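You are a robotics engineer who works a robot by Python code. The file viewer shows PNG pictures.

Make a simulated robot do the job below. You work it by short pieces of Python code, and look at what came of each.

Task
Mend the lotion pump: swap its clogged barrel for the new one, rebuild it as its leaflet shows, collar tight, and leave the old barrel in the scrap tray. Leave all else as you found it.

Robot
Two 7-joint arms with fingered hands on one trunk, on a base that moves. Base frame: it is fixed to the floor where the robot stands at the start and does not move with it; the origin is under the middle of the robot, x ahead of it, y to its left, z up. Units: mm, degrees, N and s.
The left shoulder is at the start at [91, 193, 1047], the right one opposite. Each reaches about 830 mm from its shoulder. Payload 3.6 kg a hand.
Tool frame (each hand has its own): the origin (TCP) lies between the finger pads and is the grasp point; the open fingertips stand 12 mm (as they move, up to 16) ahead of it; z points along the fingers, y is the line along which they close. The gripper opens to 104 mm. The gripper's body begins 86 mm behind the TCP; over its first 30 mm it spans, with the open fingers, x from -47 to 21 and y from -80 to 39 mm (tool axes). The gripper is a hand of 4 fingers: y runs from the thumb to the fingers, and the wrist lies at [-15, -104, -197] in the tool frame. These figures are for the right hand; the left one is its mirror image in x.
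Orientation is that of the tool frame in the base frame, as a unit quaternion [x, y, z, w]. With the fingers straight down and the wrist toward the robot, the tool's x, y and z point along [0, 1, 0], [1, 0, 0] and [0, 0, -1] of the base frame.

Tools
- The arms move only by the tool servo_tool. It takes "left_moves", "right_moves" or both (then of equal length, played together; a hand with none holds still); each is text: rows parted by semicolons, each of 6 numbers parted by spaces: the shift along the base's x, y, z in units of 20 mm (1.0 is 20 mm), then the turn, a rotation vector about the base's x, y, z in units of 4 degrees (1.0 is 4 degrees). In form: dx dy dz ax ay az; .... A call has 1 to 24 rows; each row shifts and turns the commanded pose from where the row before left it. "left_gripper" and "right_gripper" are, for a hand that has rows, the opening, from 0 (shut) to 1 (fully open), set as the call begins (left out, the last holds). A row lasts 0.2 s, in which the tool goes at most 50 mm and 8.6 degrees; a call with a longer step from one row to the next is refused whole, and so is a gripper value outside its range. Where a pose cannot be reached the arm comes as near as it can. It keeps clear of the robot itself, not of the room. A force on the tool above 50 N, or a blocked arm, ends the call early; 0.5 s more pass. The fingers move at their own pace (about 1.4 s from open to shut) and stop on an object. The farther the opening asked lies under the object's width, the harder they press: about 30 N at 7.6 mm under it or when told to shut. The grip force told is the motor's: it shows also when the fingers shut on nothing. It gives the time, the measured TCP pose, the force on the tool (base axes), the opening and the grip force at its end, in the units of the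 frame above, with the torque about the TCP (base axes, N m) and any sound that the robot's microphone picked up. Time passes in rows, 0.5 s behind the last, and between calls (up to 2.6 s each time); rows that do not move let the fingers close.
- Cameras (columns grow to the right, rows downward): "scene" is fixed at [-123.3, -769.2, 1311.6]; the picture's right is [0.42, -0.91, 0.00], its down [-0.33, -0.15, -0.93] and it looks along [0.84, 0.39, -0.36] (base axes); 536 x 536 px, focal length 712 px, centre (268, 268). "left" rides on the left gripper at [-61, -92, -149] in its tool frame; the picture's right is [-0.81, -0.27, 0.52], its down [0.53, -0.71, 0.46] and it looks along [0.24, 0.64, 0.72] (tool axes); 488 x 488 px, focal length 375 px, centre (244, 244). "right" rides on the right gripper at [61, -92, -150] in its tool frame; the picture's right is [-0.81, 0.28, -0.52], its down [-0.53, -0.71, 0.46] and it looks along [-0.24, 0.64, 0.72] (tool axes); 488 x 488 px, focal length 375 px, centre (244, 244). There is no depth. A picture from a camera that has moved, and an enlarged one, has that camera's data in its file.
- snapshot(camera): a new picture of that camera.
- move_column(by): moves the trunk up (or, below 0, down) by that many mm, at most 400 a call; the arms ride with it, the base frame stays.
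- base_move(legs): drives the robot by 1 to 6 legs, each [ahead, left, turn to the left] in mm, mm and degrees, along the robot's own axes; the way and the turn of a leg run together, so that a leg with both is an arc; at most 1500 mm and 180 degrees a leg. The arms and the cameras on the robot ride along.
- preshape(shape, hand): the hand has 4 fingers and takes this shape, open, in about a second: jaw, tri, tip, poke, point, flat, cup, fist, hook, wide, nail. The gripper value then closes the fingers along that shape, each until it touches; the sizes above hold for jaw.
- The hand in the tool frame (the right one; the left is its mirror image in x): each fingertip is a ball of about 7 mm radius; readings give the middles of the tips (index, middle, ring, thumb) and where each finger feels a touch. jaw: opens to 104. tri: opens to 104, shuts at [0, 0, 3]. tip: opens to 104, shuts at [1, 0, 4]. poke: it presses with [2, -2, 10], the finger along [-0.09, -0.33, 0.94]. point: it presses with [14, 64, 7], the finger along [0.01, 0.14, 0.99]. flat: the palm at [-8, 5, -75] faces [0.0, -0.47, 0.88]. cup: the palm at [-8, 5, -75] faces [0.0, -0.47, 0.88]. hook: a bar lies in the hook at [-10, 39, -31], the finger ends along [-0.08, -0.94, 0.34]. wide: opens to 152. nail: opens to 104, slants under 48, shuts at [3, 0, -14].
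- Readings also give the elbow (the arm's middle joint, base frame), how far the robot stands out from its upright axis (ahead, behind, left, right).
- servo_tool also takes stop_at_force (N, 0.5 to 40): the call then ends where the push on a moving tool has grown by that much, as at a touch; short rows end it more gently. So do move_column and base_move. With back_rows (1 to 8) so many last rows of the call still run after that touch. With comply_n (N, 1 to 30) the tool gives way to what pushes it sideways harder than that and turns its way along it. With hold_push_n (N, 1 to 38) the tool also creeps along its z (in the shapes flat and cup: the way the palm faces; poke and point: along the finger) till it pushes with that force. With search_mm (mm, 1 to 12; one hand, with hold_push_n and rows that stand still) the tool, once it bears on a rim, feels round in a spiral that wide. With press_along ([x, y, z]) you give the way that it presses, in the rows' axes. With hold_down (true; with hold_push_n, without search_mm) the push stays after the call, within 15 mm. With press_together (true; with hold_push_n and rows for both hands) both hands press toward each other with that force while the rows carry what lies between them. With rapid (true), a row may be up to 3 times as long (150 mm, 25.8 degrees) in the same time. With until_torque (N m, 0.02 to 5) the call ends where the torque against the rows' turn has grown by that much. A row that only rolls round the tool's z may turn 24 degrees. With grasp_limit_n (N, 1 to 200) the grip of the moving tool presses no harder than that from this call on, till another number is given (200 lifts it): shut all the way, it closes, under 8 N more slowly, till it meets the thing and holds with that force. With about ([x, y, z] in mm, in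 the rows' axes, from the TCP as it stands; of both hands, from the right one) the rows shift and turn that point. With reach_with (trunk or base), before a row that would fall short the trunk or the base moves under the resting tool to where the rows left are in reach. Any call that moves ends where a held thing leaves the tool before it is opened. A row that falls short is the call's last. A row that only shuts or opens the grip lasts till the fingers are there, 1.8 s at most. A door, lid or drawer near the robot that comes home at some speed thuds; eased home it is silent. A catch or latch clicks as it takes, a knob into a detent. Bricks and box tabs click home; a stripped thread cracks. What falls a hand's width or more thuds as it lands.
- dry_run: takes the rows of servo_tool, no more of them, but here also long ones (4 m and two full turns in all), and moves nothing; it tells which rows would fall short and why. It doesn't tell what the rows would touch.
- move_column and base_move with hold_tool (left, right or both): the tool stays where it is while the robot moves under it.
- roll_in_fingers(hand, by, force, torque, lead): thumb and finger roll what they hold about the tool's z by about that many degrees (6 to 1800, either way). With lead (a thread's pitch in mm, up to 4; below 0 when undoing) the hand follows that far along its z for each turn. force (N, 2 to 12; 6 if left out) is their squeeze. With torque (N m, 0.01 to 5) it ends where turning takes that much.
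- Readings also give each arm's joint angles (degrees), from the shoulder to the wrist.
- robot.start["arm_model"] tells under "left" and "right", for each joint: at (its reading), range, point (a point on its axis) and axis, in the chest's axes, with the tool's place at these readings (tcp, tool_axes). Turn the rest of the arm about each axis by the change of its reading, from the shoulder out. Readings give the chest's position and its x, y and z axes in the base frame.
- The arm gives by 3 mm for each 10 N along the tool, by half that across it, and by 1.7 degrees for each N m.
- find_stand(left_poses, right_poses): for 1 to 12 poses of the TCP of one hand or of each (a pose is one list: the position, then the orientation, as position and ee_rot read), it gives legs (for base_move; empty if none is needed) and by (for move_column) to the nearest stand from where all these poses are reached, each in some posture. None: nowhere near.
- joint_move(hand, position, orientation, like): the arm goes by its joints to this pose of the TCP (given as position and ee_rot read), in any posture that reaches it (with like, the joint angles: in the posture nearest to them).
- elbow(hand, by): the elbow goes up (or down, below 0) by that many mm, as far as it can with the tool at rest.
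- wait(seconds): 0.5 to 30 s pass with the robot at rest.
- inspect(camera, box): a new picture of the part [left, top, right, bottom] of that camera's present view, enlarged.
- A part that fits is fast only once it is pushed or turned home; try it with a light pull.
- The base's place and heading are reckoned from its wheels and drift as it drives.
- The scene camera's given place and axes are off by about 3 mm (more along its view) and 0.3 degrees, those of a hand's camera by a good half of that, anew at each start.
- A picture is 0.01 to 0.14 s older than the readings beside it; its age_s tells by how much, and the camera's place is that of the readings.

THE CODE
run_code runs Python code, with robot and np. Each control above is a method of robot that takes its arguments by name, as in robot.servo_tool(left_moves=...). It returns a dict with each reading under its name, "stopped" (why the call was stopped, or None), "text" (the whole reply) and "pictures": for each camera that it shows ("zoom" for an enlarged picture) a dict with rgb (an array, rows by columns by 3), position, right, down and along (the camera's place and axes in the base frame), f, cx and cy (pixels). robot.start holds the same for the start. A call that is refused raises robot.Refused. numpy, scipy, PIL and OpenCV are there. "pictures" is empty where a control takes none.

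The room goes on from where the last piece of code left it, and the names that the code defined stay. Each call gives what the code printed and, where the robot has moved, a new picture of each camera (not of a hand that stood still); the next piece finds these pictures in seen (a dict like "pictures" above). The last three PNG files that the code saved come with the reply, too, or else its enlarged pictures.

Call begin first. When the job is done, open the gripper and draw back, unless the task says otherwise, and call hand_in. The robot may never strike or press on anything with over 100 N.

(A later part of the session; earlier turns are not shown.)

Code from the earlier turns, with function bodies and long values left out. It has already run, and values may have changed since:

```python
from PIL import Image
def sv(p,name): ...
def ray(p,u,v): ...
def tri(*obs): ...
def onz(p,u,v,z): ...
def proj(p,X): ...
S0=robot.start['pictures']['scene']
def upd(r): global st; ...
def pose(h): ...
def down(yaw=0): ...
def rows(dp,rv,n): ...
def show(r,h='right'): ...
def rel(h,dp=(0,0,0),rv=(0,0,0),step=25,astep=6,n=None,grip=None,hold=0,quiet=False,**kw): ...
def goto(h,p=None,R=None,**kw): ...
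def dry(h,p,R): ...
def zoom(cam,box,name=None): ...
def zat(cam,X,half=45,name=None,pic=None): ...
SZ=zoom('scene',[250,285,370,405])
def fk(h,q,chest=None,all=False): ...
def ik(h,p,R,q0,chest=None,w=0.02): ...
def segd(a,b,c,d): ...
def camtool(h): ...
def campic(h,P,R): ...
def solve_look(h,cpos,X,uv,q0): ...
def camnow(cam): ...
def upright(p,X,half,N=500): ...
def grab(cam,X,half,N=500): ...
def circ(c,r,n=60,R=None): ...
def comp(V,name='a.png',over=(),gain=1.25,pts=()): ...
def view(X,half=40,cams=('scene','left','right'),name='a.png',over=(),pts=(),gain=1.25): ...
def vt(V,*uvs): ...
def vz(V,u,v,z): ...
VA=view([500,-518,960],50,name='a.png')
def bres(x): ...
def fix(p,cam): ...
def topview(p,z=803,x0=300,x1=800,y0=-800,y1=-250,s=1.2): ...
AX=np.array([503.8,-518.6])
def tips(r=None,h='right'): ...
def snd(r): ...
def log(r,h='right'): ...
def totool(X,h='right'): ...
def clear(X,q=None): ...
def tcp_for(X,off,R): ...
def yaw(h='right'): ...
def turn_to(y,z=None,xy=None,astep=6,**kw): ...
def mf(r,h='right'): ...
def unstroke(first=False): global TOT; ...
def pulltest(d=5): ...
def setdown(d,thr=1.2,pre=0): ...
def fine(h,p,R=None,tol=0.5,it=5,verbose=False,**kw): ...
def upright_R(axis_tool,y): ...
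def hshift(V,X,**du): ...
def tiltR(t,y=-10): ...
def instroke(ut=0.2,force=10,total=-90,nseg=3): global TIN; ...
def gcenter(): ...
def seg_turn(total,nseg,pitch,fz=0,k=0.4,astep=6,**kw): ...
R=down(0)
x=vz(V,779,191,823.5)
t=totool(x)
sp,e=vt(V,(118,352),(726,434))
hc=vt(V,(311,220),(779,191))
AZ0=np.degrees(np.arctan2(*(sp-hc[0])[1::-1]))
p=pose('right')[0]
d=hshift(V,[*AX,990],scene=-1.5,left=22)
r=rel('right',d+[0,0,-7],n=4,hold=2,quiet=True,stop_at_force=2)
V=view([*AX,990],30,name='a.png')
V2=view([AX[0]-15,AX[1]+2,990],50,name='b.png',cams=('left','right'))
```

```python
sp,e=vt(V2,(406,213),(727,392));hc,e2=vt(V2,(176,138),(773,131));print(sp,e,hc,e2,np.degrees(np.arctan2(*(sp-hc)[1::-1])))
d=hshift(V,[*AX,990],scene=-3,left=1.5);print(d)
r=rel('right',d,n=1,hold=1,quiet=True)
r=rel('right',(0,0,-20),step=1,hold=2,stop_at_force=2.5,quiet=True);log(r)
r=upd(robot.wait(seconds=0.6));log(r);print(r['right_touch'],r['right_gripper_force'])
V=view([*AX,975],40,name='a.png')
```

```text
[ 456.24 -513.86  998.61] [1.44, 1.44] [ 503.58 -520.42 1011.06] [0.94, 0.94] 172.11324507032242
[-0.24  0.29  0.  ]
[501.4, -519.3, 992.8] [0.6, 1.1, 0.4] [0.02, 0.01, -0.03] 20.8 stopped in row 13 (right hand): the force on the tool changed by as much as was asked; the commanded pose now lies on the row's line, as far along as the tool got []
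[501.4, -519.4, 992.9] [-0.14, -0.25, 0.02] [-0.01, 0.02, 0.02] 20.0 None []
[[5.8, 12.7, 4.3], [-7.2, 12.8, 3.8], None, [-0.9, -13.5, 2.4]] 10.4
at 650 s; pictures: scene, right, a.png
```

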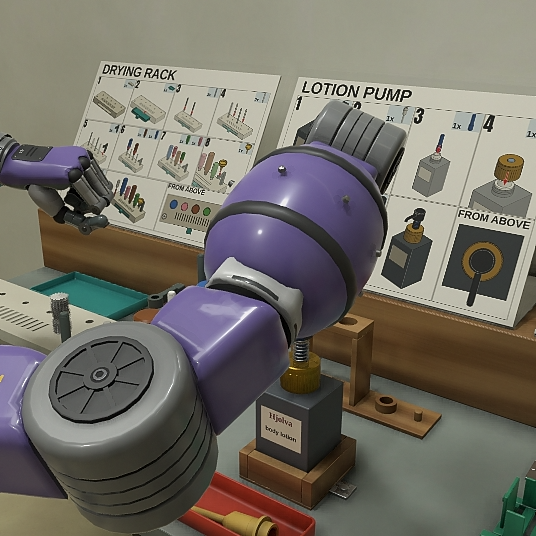

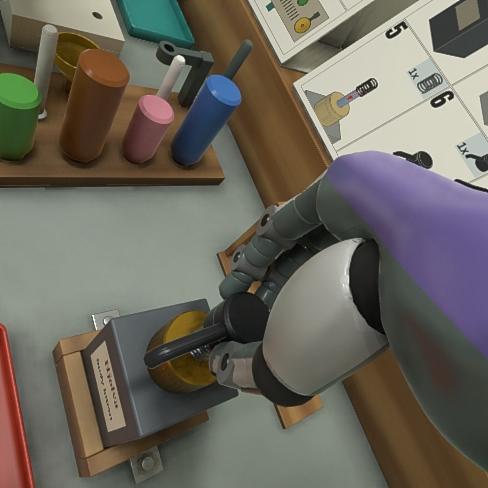

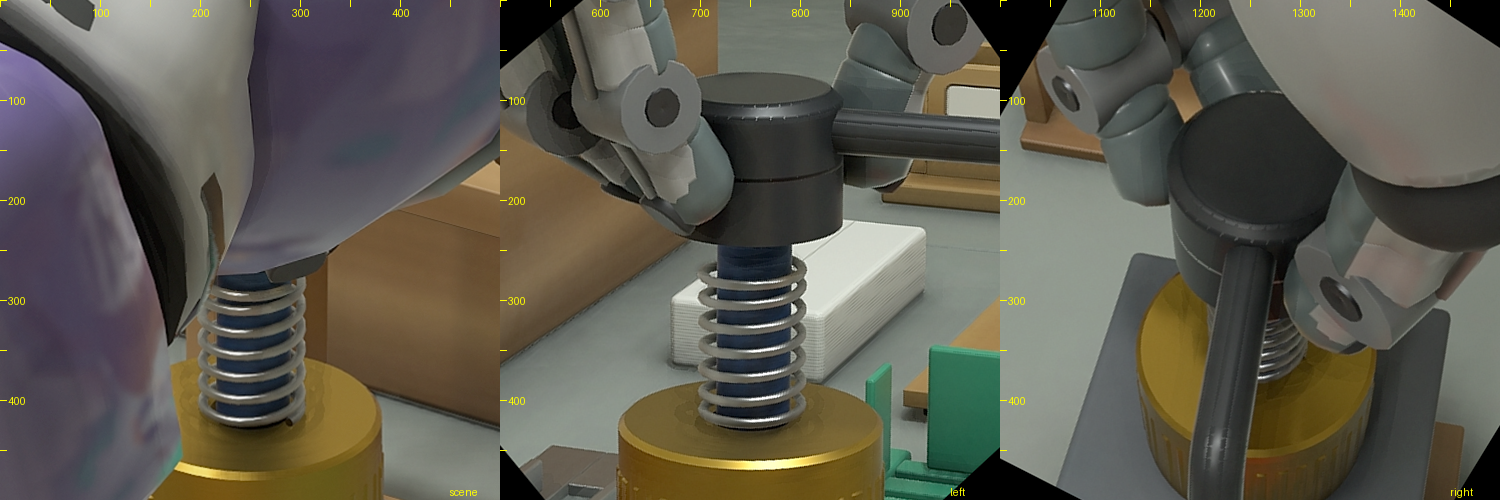

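```python
r=rel('right',(0,0,0),(0,0,-2),n=1,hold=3,quiet=True,grip=0.0,grasp_limit_n=22,about=list(pose('right')[1].apply(gcenter())));log(r);print(r['right_gripper_force'])
for i in range(10):
    r=rel('right',(0,0,-1.3),n=1,hold=3,quiet=True);log(r);print('   ',r['right_gripper_force'],r['right_touch'])
    if r['stopped'] or snd(r) or mf(r)[2]>14:break
V=view([*AX,975],40,name='a.png')
```

```text
[501.5, -519.5, 992.9] [-0.1, -0.09, -0.06] [0.03, -0.04, 0.01] 19.3 None []
15.5
[501.5, -519.3, 992.4] [0.19, 0.09, 1.91] [0.0, -0.01, -0.03] 19.4 None []
    15.6 [[6.4, 12.2, 4.0], [-7.9, 14.2, 3.7], None, [-1.3, -12.8, 2.5]]
[500.9, -519.2, 990.9] [0.34, -0.04, 3.23] [0.03, -0.04, -0.01] 18.7 None []
    22.0 [[5.7, 13.0, 3.9], [-7.6, 14.7, 3.9], None, [-0.4, -13.0, 3.1]]
[500.5, -518.6, 990.9] [0.4, 0.25, 4.17] [-0.03, 0.0, 0.01] 18.7 None []
    22.3 [[6.3, 12.7, 4.0], [-7.1, 14.4, 4.4], None, [-0.9, -12.6, 3.3]]
[500.7, -519.0, 990.4] [-0.12, 0.52, 5.24] [0.01, -0.05, -0.02] 18.7 None []
    22.2 [[6.2, 13.0, 3.9], [-7.9, 13.1, 3.6], None, [-1.5, -13.2, 3.5]]
[500.5, -518.9, 989.8] [0.06, 0.03, 6.05] [0.0, -0.04, 0.02] 18.7 None []
    22.2 [[5.9, 13.6, 4.2], [-7.4, 14.2, 4.7], None, [-0.6, -13.4, 2.7]]
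[500.9, -518.2, 987.5] [0.26, 0.13, 5.3] [0.01, 0.02, -0.01] 18.7 None []
    22.4 [[6.3, 13.3, 3.4], [-7.6, 14.5, 3.8], None, [-0.9, -13.5, 3.2]]
[501.7, -518.6, 985.4] [-0.01, 0.14, 5.23] [0.03, 0.0, -0.02] 18.7 None ['heard: snap']
    22.0 [[6.0, 13.2, 4.2], [-7.1, 13.8, 3.6], None, [-0.9, -13.2, 3.4]]
at 657 s; pictures: scene, right, a.png
```

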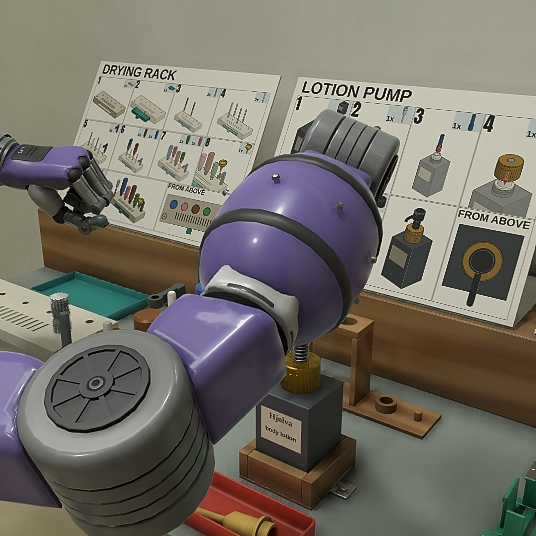

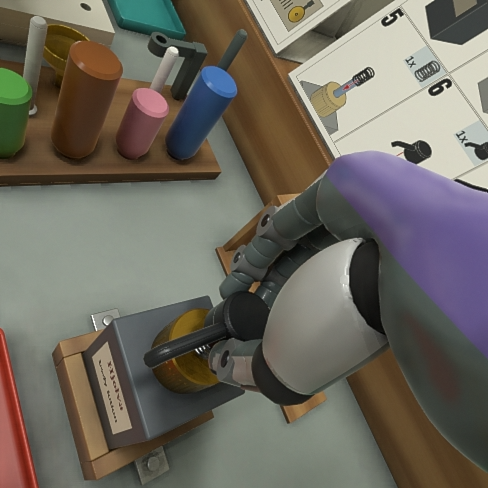

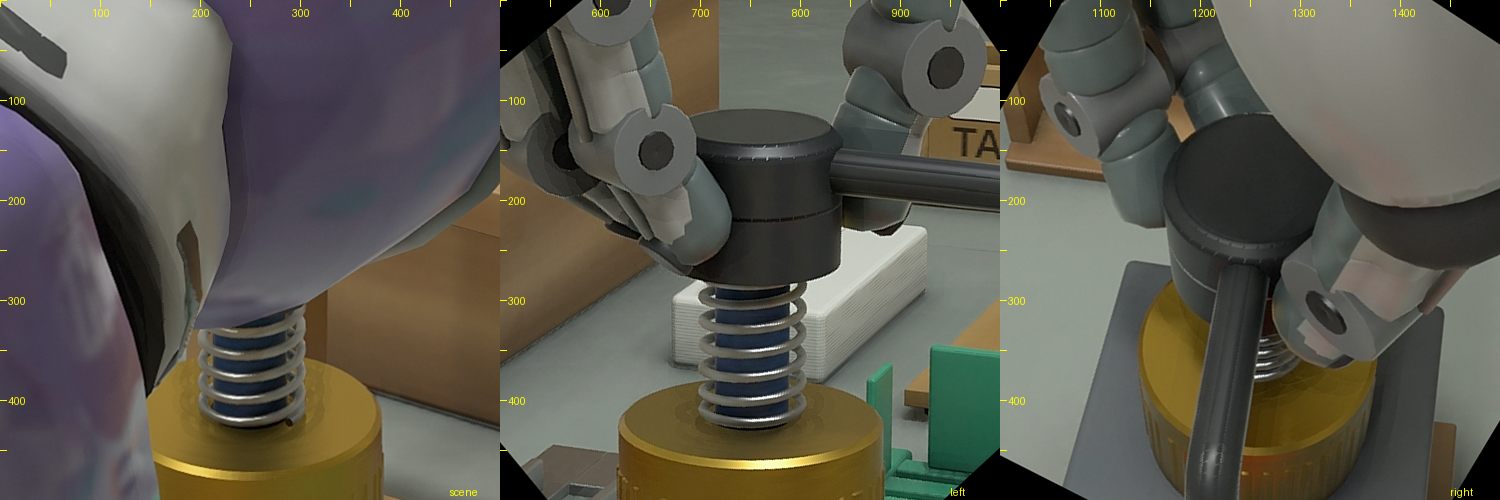

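```python
for i in range(4):
    r=rel('right',(0,0,-1.0),n=1,hold=3,quiet=True);log(r)
    if r['stopped'] or mf(r)[2]>9:break
print('pull')
for i in range(14):
    r=rel('right',(0,0,1.0),n=1,hold=3,quiet=True);log(r)
    if r['stopped'] or mf(r)[2]<-2.0 or snd(r):break
V=view([*AX,975],40,name='a.png')
print('down')
for i in range(12):
    r=rel('right',(0,0,-1.2),n=1,hold=3,quiet=True);log(r)
    if r['stopped'] or mf(r)[2]>7:break
V=view([*AX,975],40,name='b.png')
```

```text
[501.8, -519.1, 985.0] [-0.44, -0.03, 5.67] [0.01, -0.03, -0.01] 18.7 None []
[501.6, -519.1, 985.8] [-0.34, 0.21, 7.57] [0.04, 0.03, -0.03] 18.9 None []
[501.8, -519.2, 985.6] [-0.3, -0.25, 9.12] [0.02, 0.01, 0.01] 18.9 None []
pull
[501.8, -519.3, 985.7] [-0.86, 0.22, 8.19] [0.0, -0.02, 0.01] 18.9 None []
[501.7, -519.2, 985.8] [-0.32, 0.0, 6.23] [0.0, 0.03, 0.02] 18.9 None []
[501.7, -519.3, 986.0] [0.02, 0.15, 4.69] [0.0, -0.01, 0.06] 18.9 None []
[501.4, -519.0, 986.2] [-0.05, 0.23, 2.98] [0.01, 0.02, 0.01] 18.4 None []
[500.1, -519.2, 985.9] [-0.08, 0.1, 1.23] [0.02, -0.03, -0.03] 18.7 None []
[501.5, -518.7, 988.2] [0.22, 0.4, 0.06] [-0.02, -0.02, 0.03] 19.0 None []
[501.5, -518.7, 988.3] [-0.18, 0.01, -0.09] [0.01, 0.0, -0.02] 19.0 None []
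[500.8, -520.1, 988.7] [-0.08, -0.18, -0.21] [-0.02, -0.02, 0.01] 18.8 None []
[502.0, -520.4, 987.9] [0.23, 0.22, -0.28] [0.0, 0.01, 0.0] 18.8 None []
[501.8, -519.0, 991.3] [-0.36, 0.27, -0.89] [0.0, -0.02, 0.0] 18.8 None []
[499.8, -518.5, 991.2] [-0.01, -0.48, -2.15] [0.04, 0.0, 0.0] 18.3 None []
down
[499.5, -518.8, 991.2] [0.6, 0.29, -0.72] [0.03, -0.02, -0.01] 17.5 None []
[499.9, -519.2, 988.4] [0.38, 0.15, -0.2] [0.02, -0.04, 0.0] 17.5 None []
[500.3, -519.3, 987.0] [0.42, 0.57, 0.13] [0.0, 0.01, -0.03] 17.7 None []
[500.2, -518.7, 986.0] [0.05, 0.36, -0.18] [0.06, -0.03, -0.03] 17.7 None []
[500.1, -518.6, 985.6] [0.43, 0.25, 1.44] [-0.05, 0.0, -0.01] 17.7 None []
[500.1, -519.2, 984.8] [0.35, 0.21, 3.58] [0.01, 0.02, 0.02] 17.7 None []
[500.2, -519.0, 984.6] [0.01, -0.18, 5.6] [-0.01, -0.03, 0.0] 17.8 None []
[500.6, -519.3, 984.4] [-0.55, 0.4, 7.85] [0.02, -0.02, 0.01] 17.8 None []
at 677 s; pictures: scene, a.png, b.png
```

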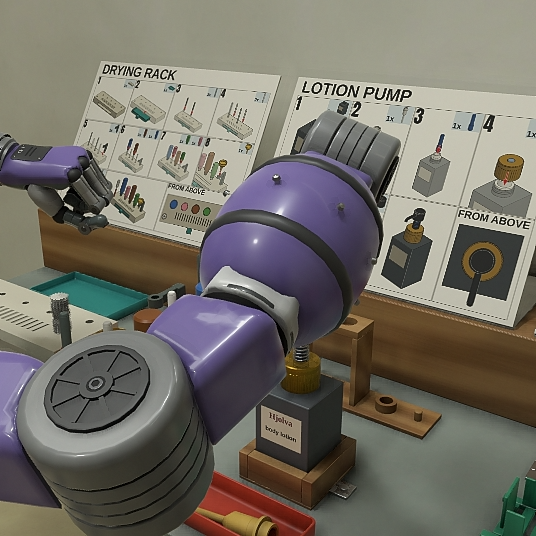

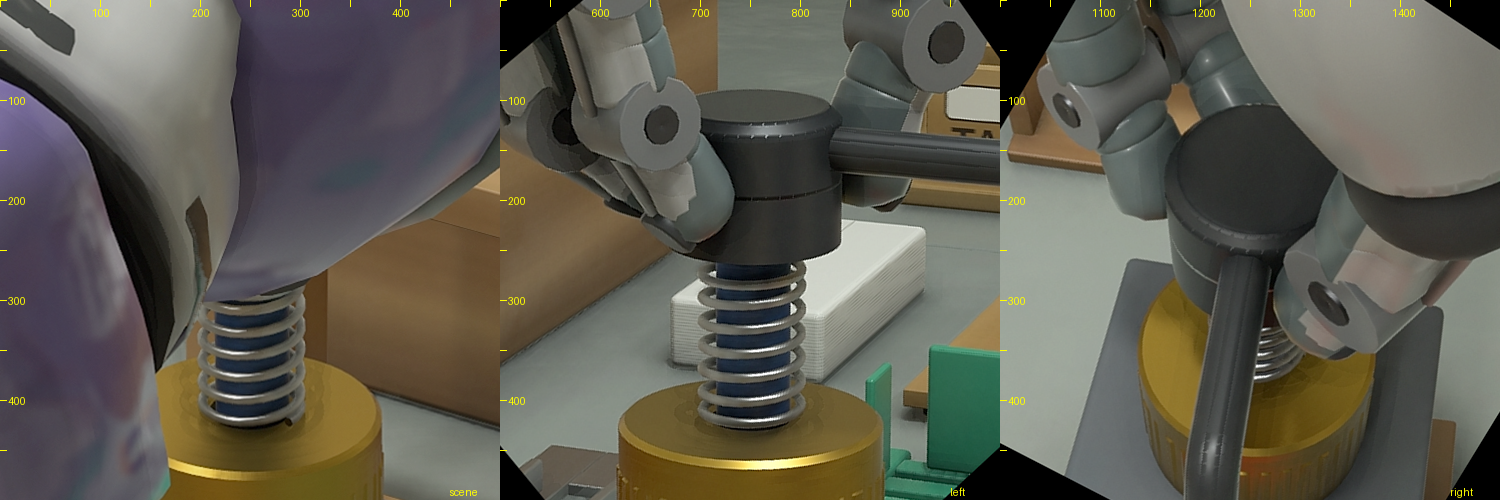

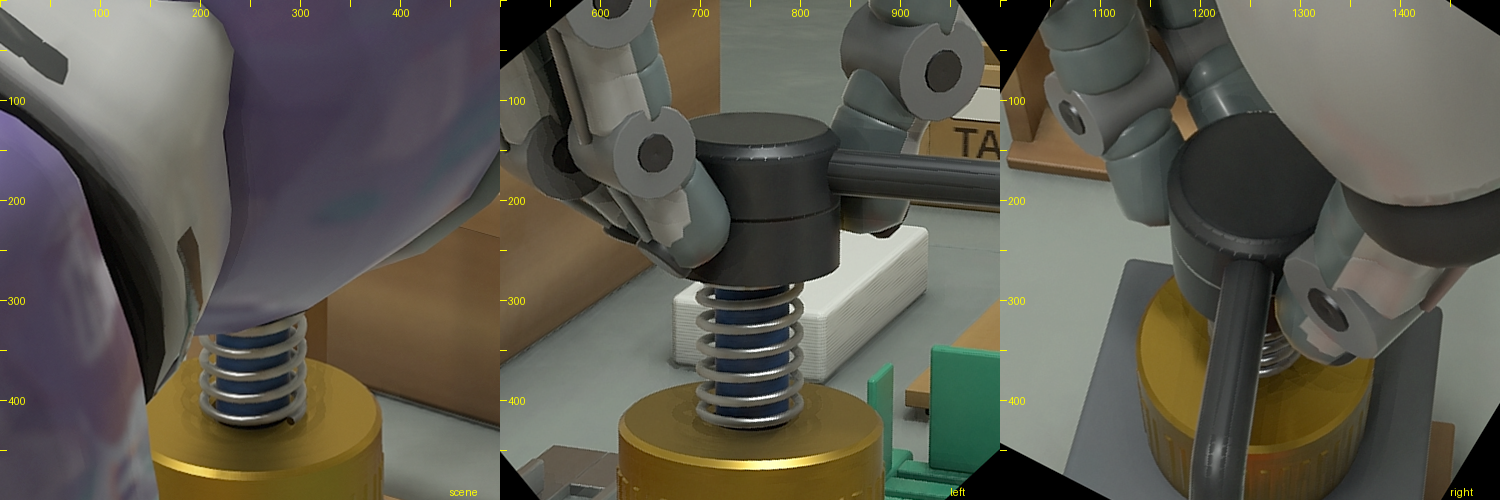

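```python
r=rel('right',(0,0,3.6),n=3,hold=2,quiet=True);log(r)
r=rel('right',n=3,grip=0.55,quiet=True);log(r)
r=rel('right',(0,0,60),step=8,quiet=True,stop_at_force=3);log(r)
r=goto('right',(420,-566,1090),down(-10),grip=1.0,hold=2)
VF={c:grab(c,[*AX,960],50) for c in ('scene','left','right')}
comp(VF,'a.png')
comp({'scene0':upright(fix(SZ,'scene'),[*AX,960],50),'scene1':VF['scene'],'left0':VA['left']},'b.png')
VTr=view([420,-505,815],120,name='c.png',cams=('scene','right'))
```

```text
[500.5, -519.1, 985.1] [0.15, 0.07, 1.06] [0.02, 0.01, -0.01] 17.7 None []
[500.5, -519.2, 984.8] [0.06, 0.01, 0.31] [0.02, 0.02, 0.02] 57.7 None []
[500.5, -518.6, 1045.9] [-0.7, 0.5, 0.0] [-0.02, 0.0, -0.03] 57.7 None []
right t 685.2 p [ 421.  -567.7 1087.2] rv [  0.    -0.16 -10.07] F [-0.1, 1.3, 0.5] T [-0.02, -0.02, 0.02] open 103.1 gf 0.1 stop None
at 685 s; pictures: scene, right, a.png, b.png, c.png
```

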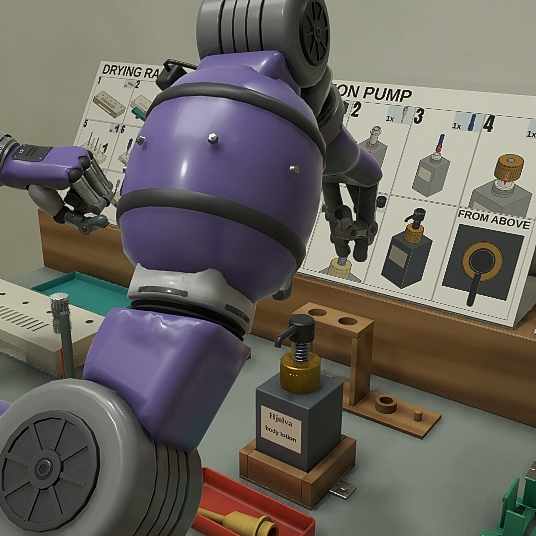

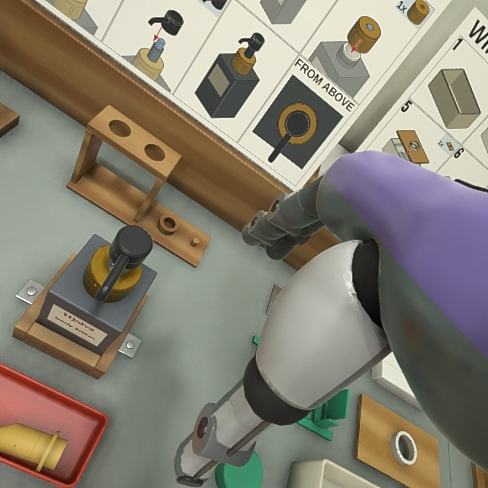

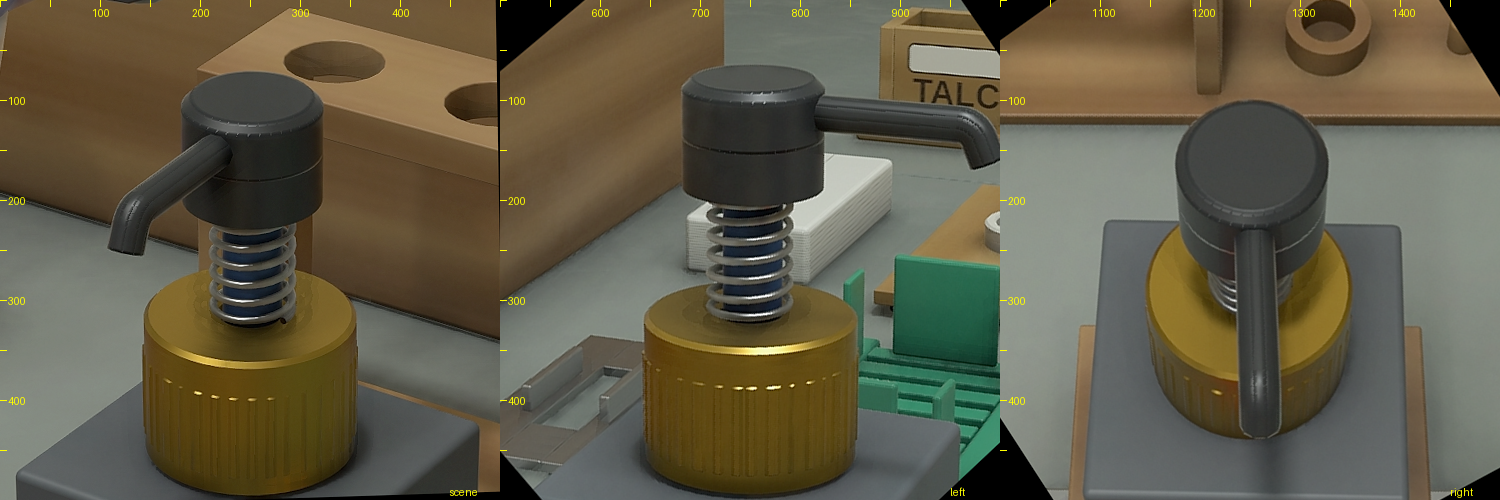

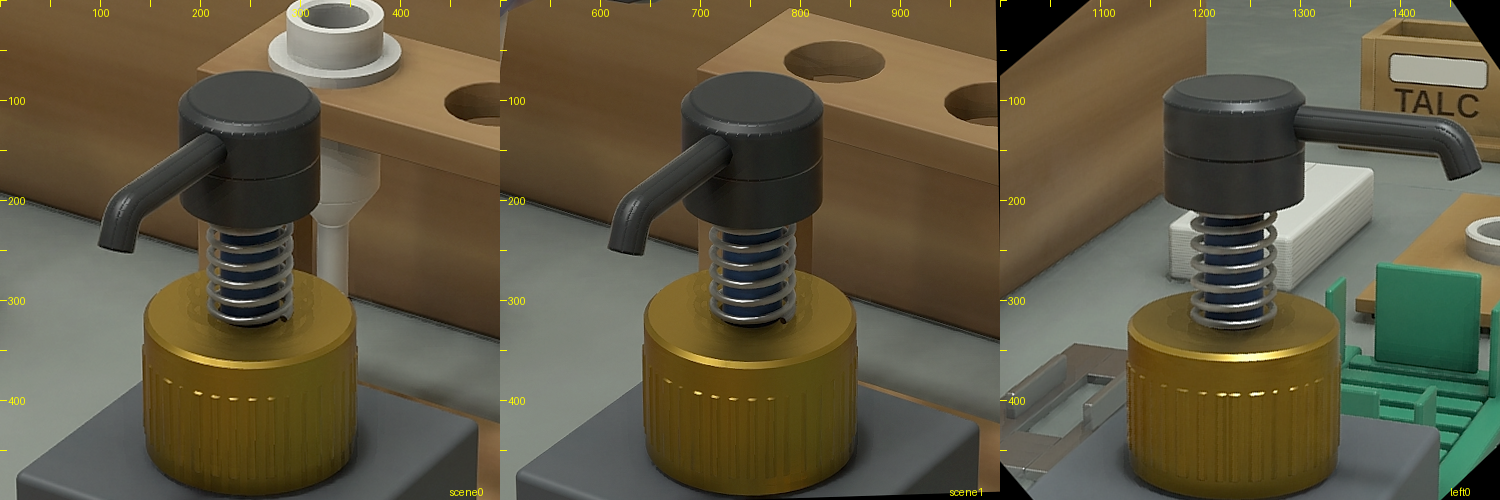

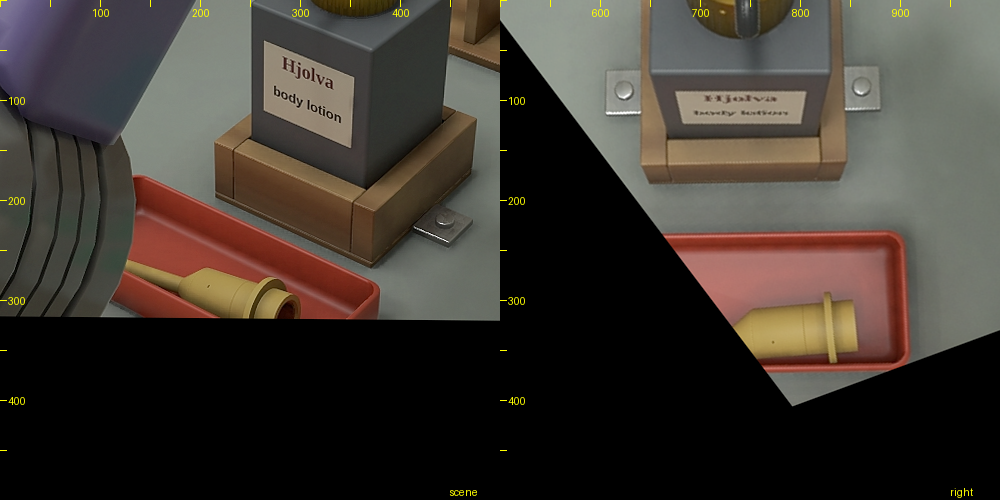

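```python
r=goto('left',(500,-90,1100),down(0),hold=1)
r=upd(robot.preshape(shape='jaw',hand='left'))
r=upd(robot.preshape(shape='jaw',hand='right'))
dry('right',(330,-480,1110),down(-20))
r=goto('right',(330,-480,1110),down(-20),hold=2);print(r['right_joint angles'])
r=upd(robot.wait(seconds=2));print(r['text'])
s=robot.snapshot(camera='scene')['pictures']['scene']
Image.fromarray(np.hstack([S0['rgb'],s['rgb']]).astype('uint8')).save('a.png')
```

```text
left t 688.7 p [ 499.   -88.5 1100.6] rv [-0.08 -0.08  0.  ] F [0.8, 0.4, -0.2] T [-0.03, 0.02, 0.02] open 0.0 gf 0.0 stop None
every row is in reach
right fingertips at the last pose, as now bent (base frame): [[383.0, -492.0, 1108.0], [380.0, -510.0, 1108.0], [371.0, -523.0, 1111.0], [273.0, -458.0, 1110.0]]
right t 692.5 p [ 328.  -479.4 1110.5] rv [  0.     0.33 -19.95] F [-0.5, 0.4, -0.2] T [0.02, 0.05, -0.05] open 103.1 gf 0.0 stop None
[128.6, 97.6, -32.5, 118.7, 95.0, -115.4, 38.0]
clock: 694.5
left_position: [498.8, -89.5, 1100.6]
left_ee_rot: [0.708, 0.706, 0.0, 0.0]
left_force: [-0.1, -0.4, 0.8]
left_mean force: [0.13, 0.08, 0.11]
left_ft_torque: [-0.05, 0.03, -0.02]
left_opening: 101.6
left_gripper_force: 0.1
left_shape: jaw
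left_fingertips: [[-6.3, 57.9, 3.5], [12.7, 58.6, 3.6], [28.3, 59.0, 0.4], [0.0, -59.8, 1.7]]
left_joint angles: [157.7, 15.8, -80.1, 98.5, -93.1, 99.2, -98.0]
left_elbow: [367.6, 204.7, 1222.0]
right_position: [327.9, -479.3, 1110.7]
right_ee_rot: [0.819, 0.574, -0.002, -0.002]
right_force: [0.0, 0.2, 0.2]
right_mean force: [0.03, 0.08, 0.03]
right_ft_torque: [0.0, 0.04, 0.0]
right_opening: 103.1
right_gripper_force: 0.0
right_shape: jaw
right_fingertips: [[5.9, 54.1, 3.9], [-10.6, 59.1, 4.4], [-26.9, 60.6, 0.1], [0.3, -60.5, 2.1]]
right_joint angles: [128.7, 97.6, -32.6, 118.6, 95.0, -115.4, 37.9]
right_elbow: [84.3, -550.0, 1075.6]
trunk travel left (down, up): [-280.0, 256.0]
robot x, y, heading: [20.1, -46.0, -0.2]
stands out: [555.0, 287.0, 309.0, 570.0]
chest position: [92.7, -47.2, 1063.8]
chest axes: [[0.817, -0.0001, -0.5767], [0.0001, 1.0, 0.0], [0.5767, -0.0001, 0.817]]
at 695 s; pictures: scene, right, left, a.png
```

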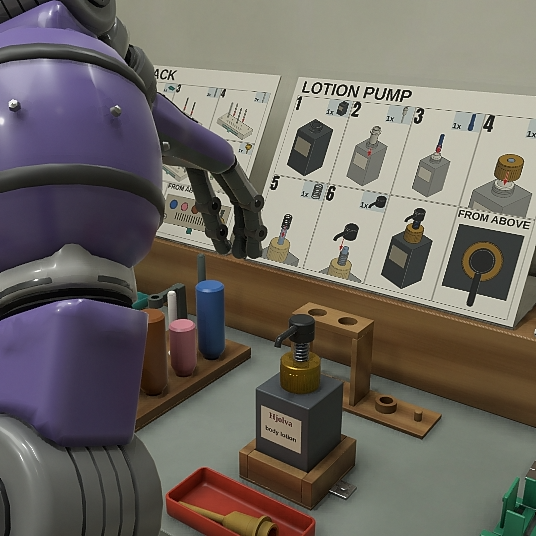

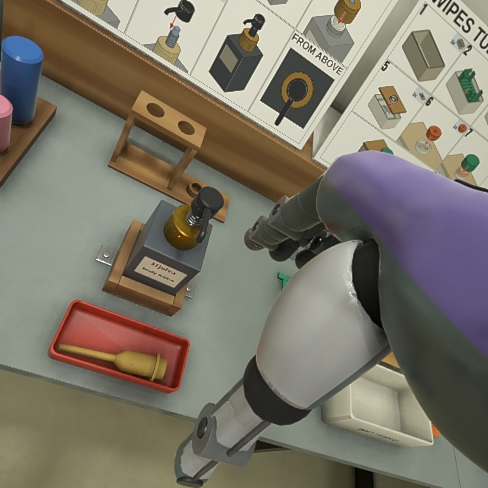

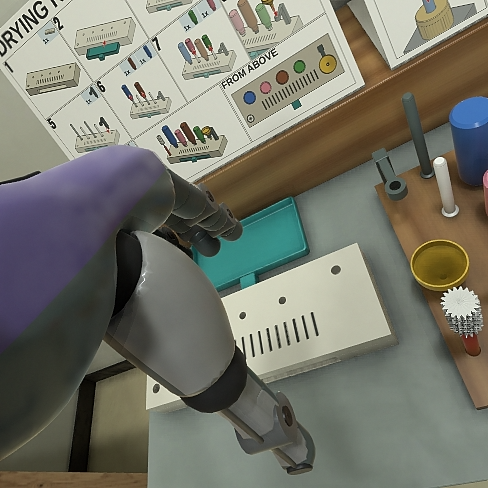

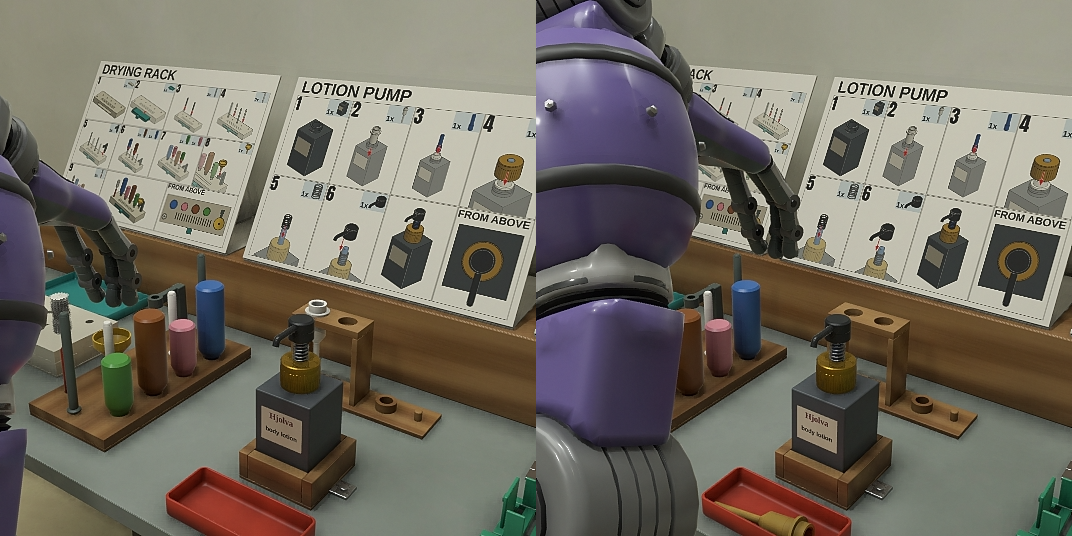

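Request:
hand_in()

```text
Handed in.
```

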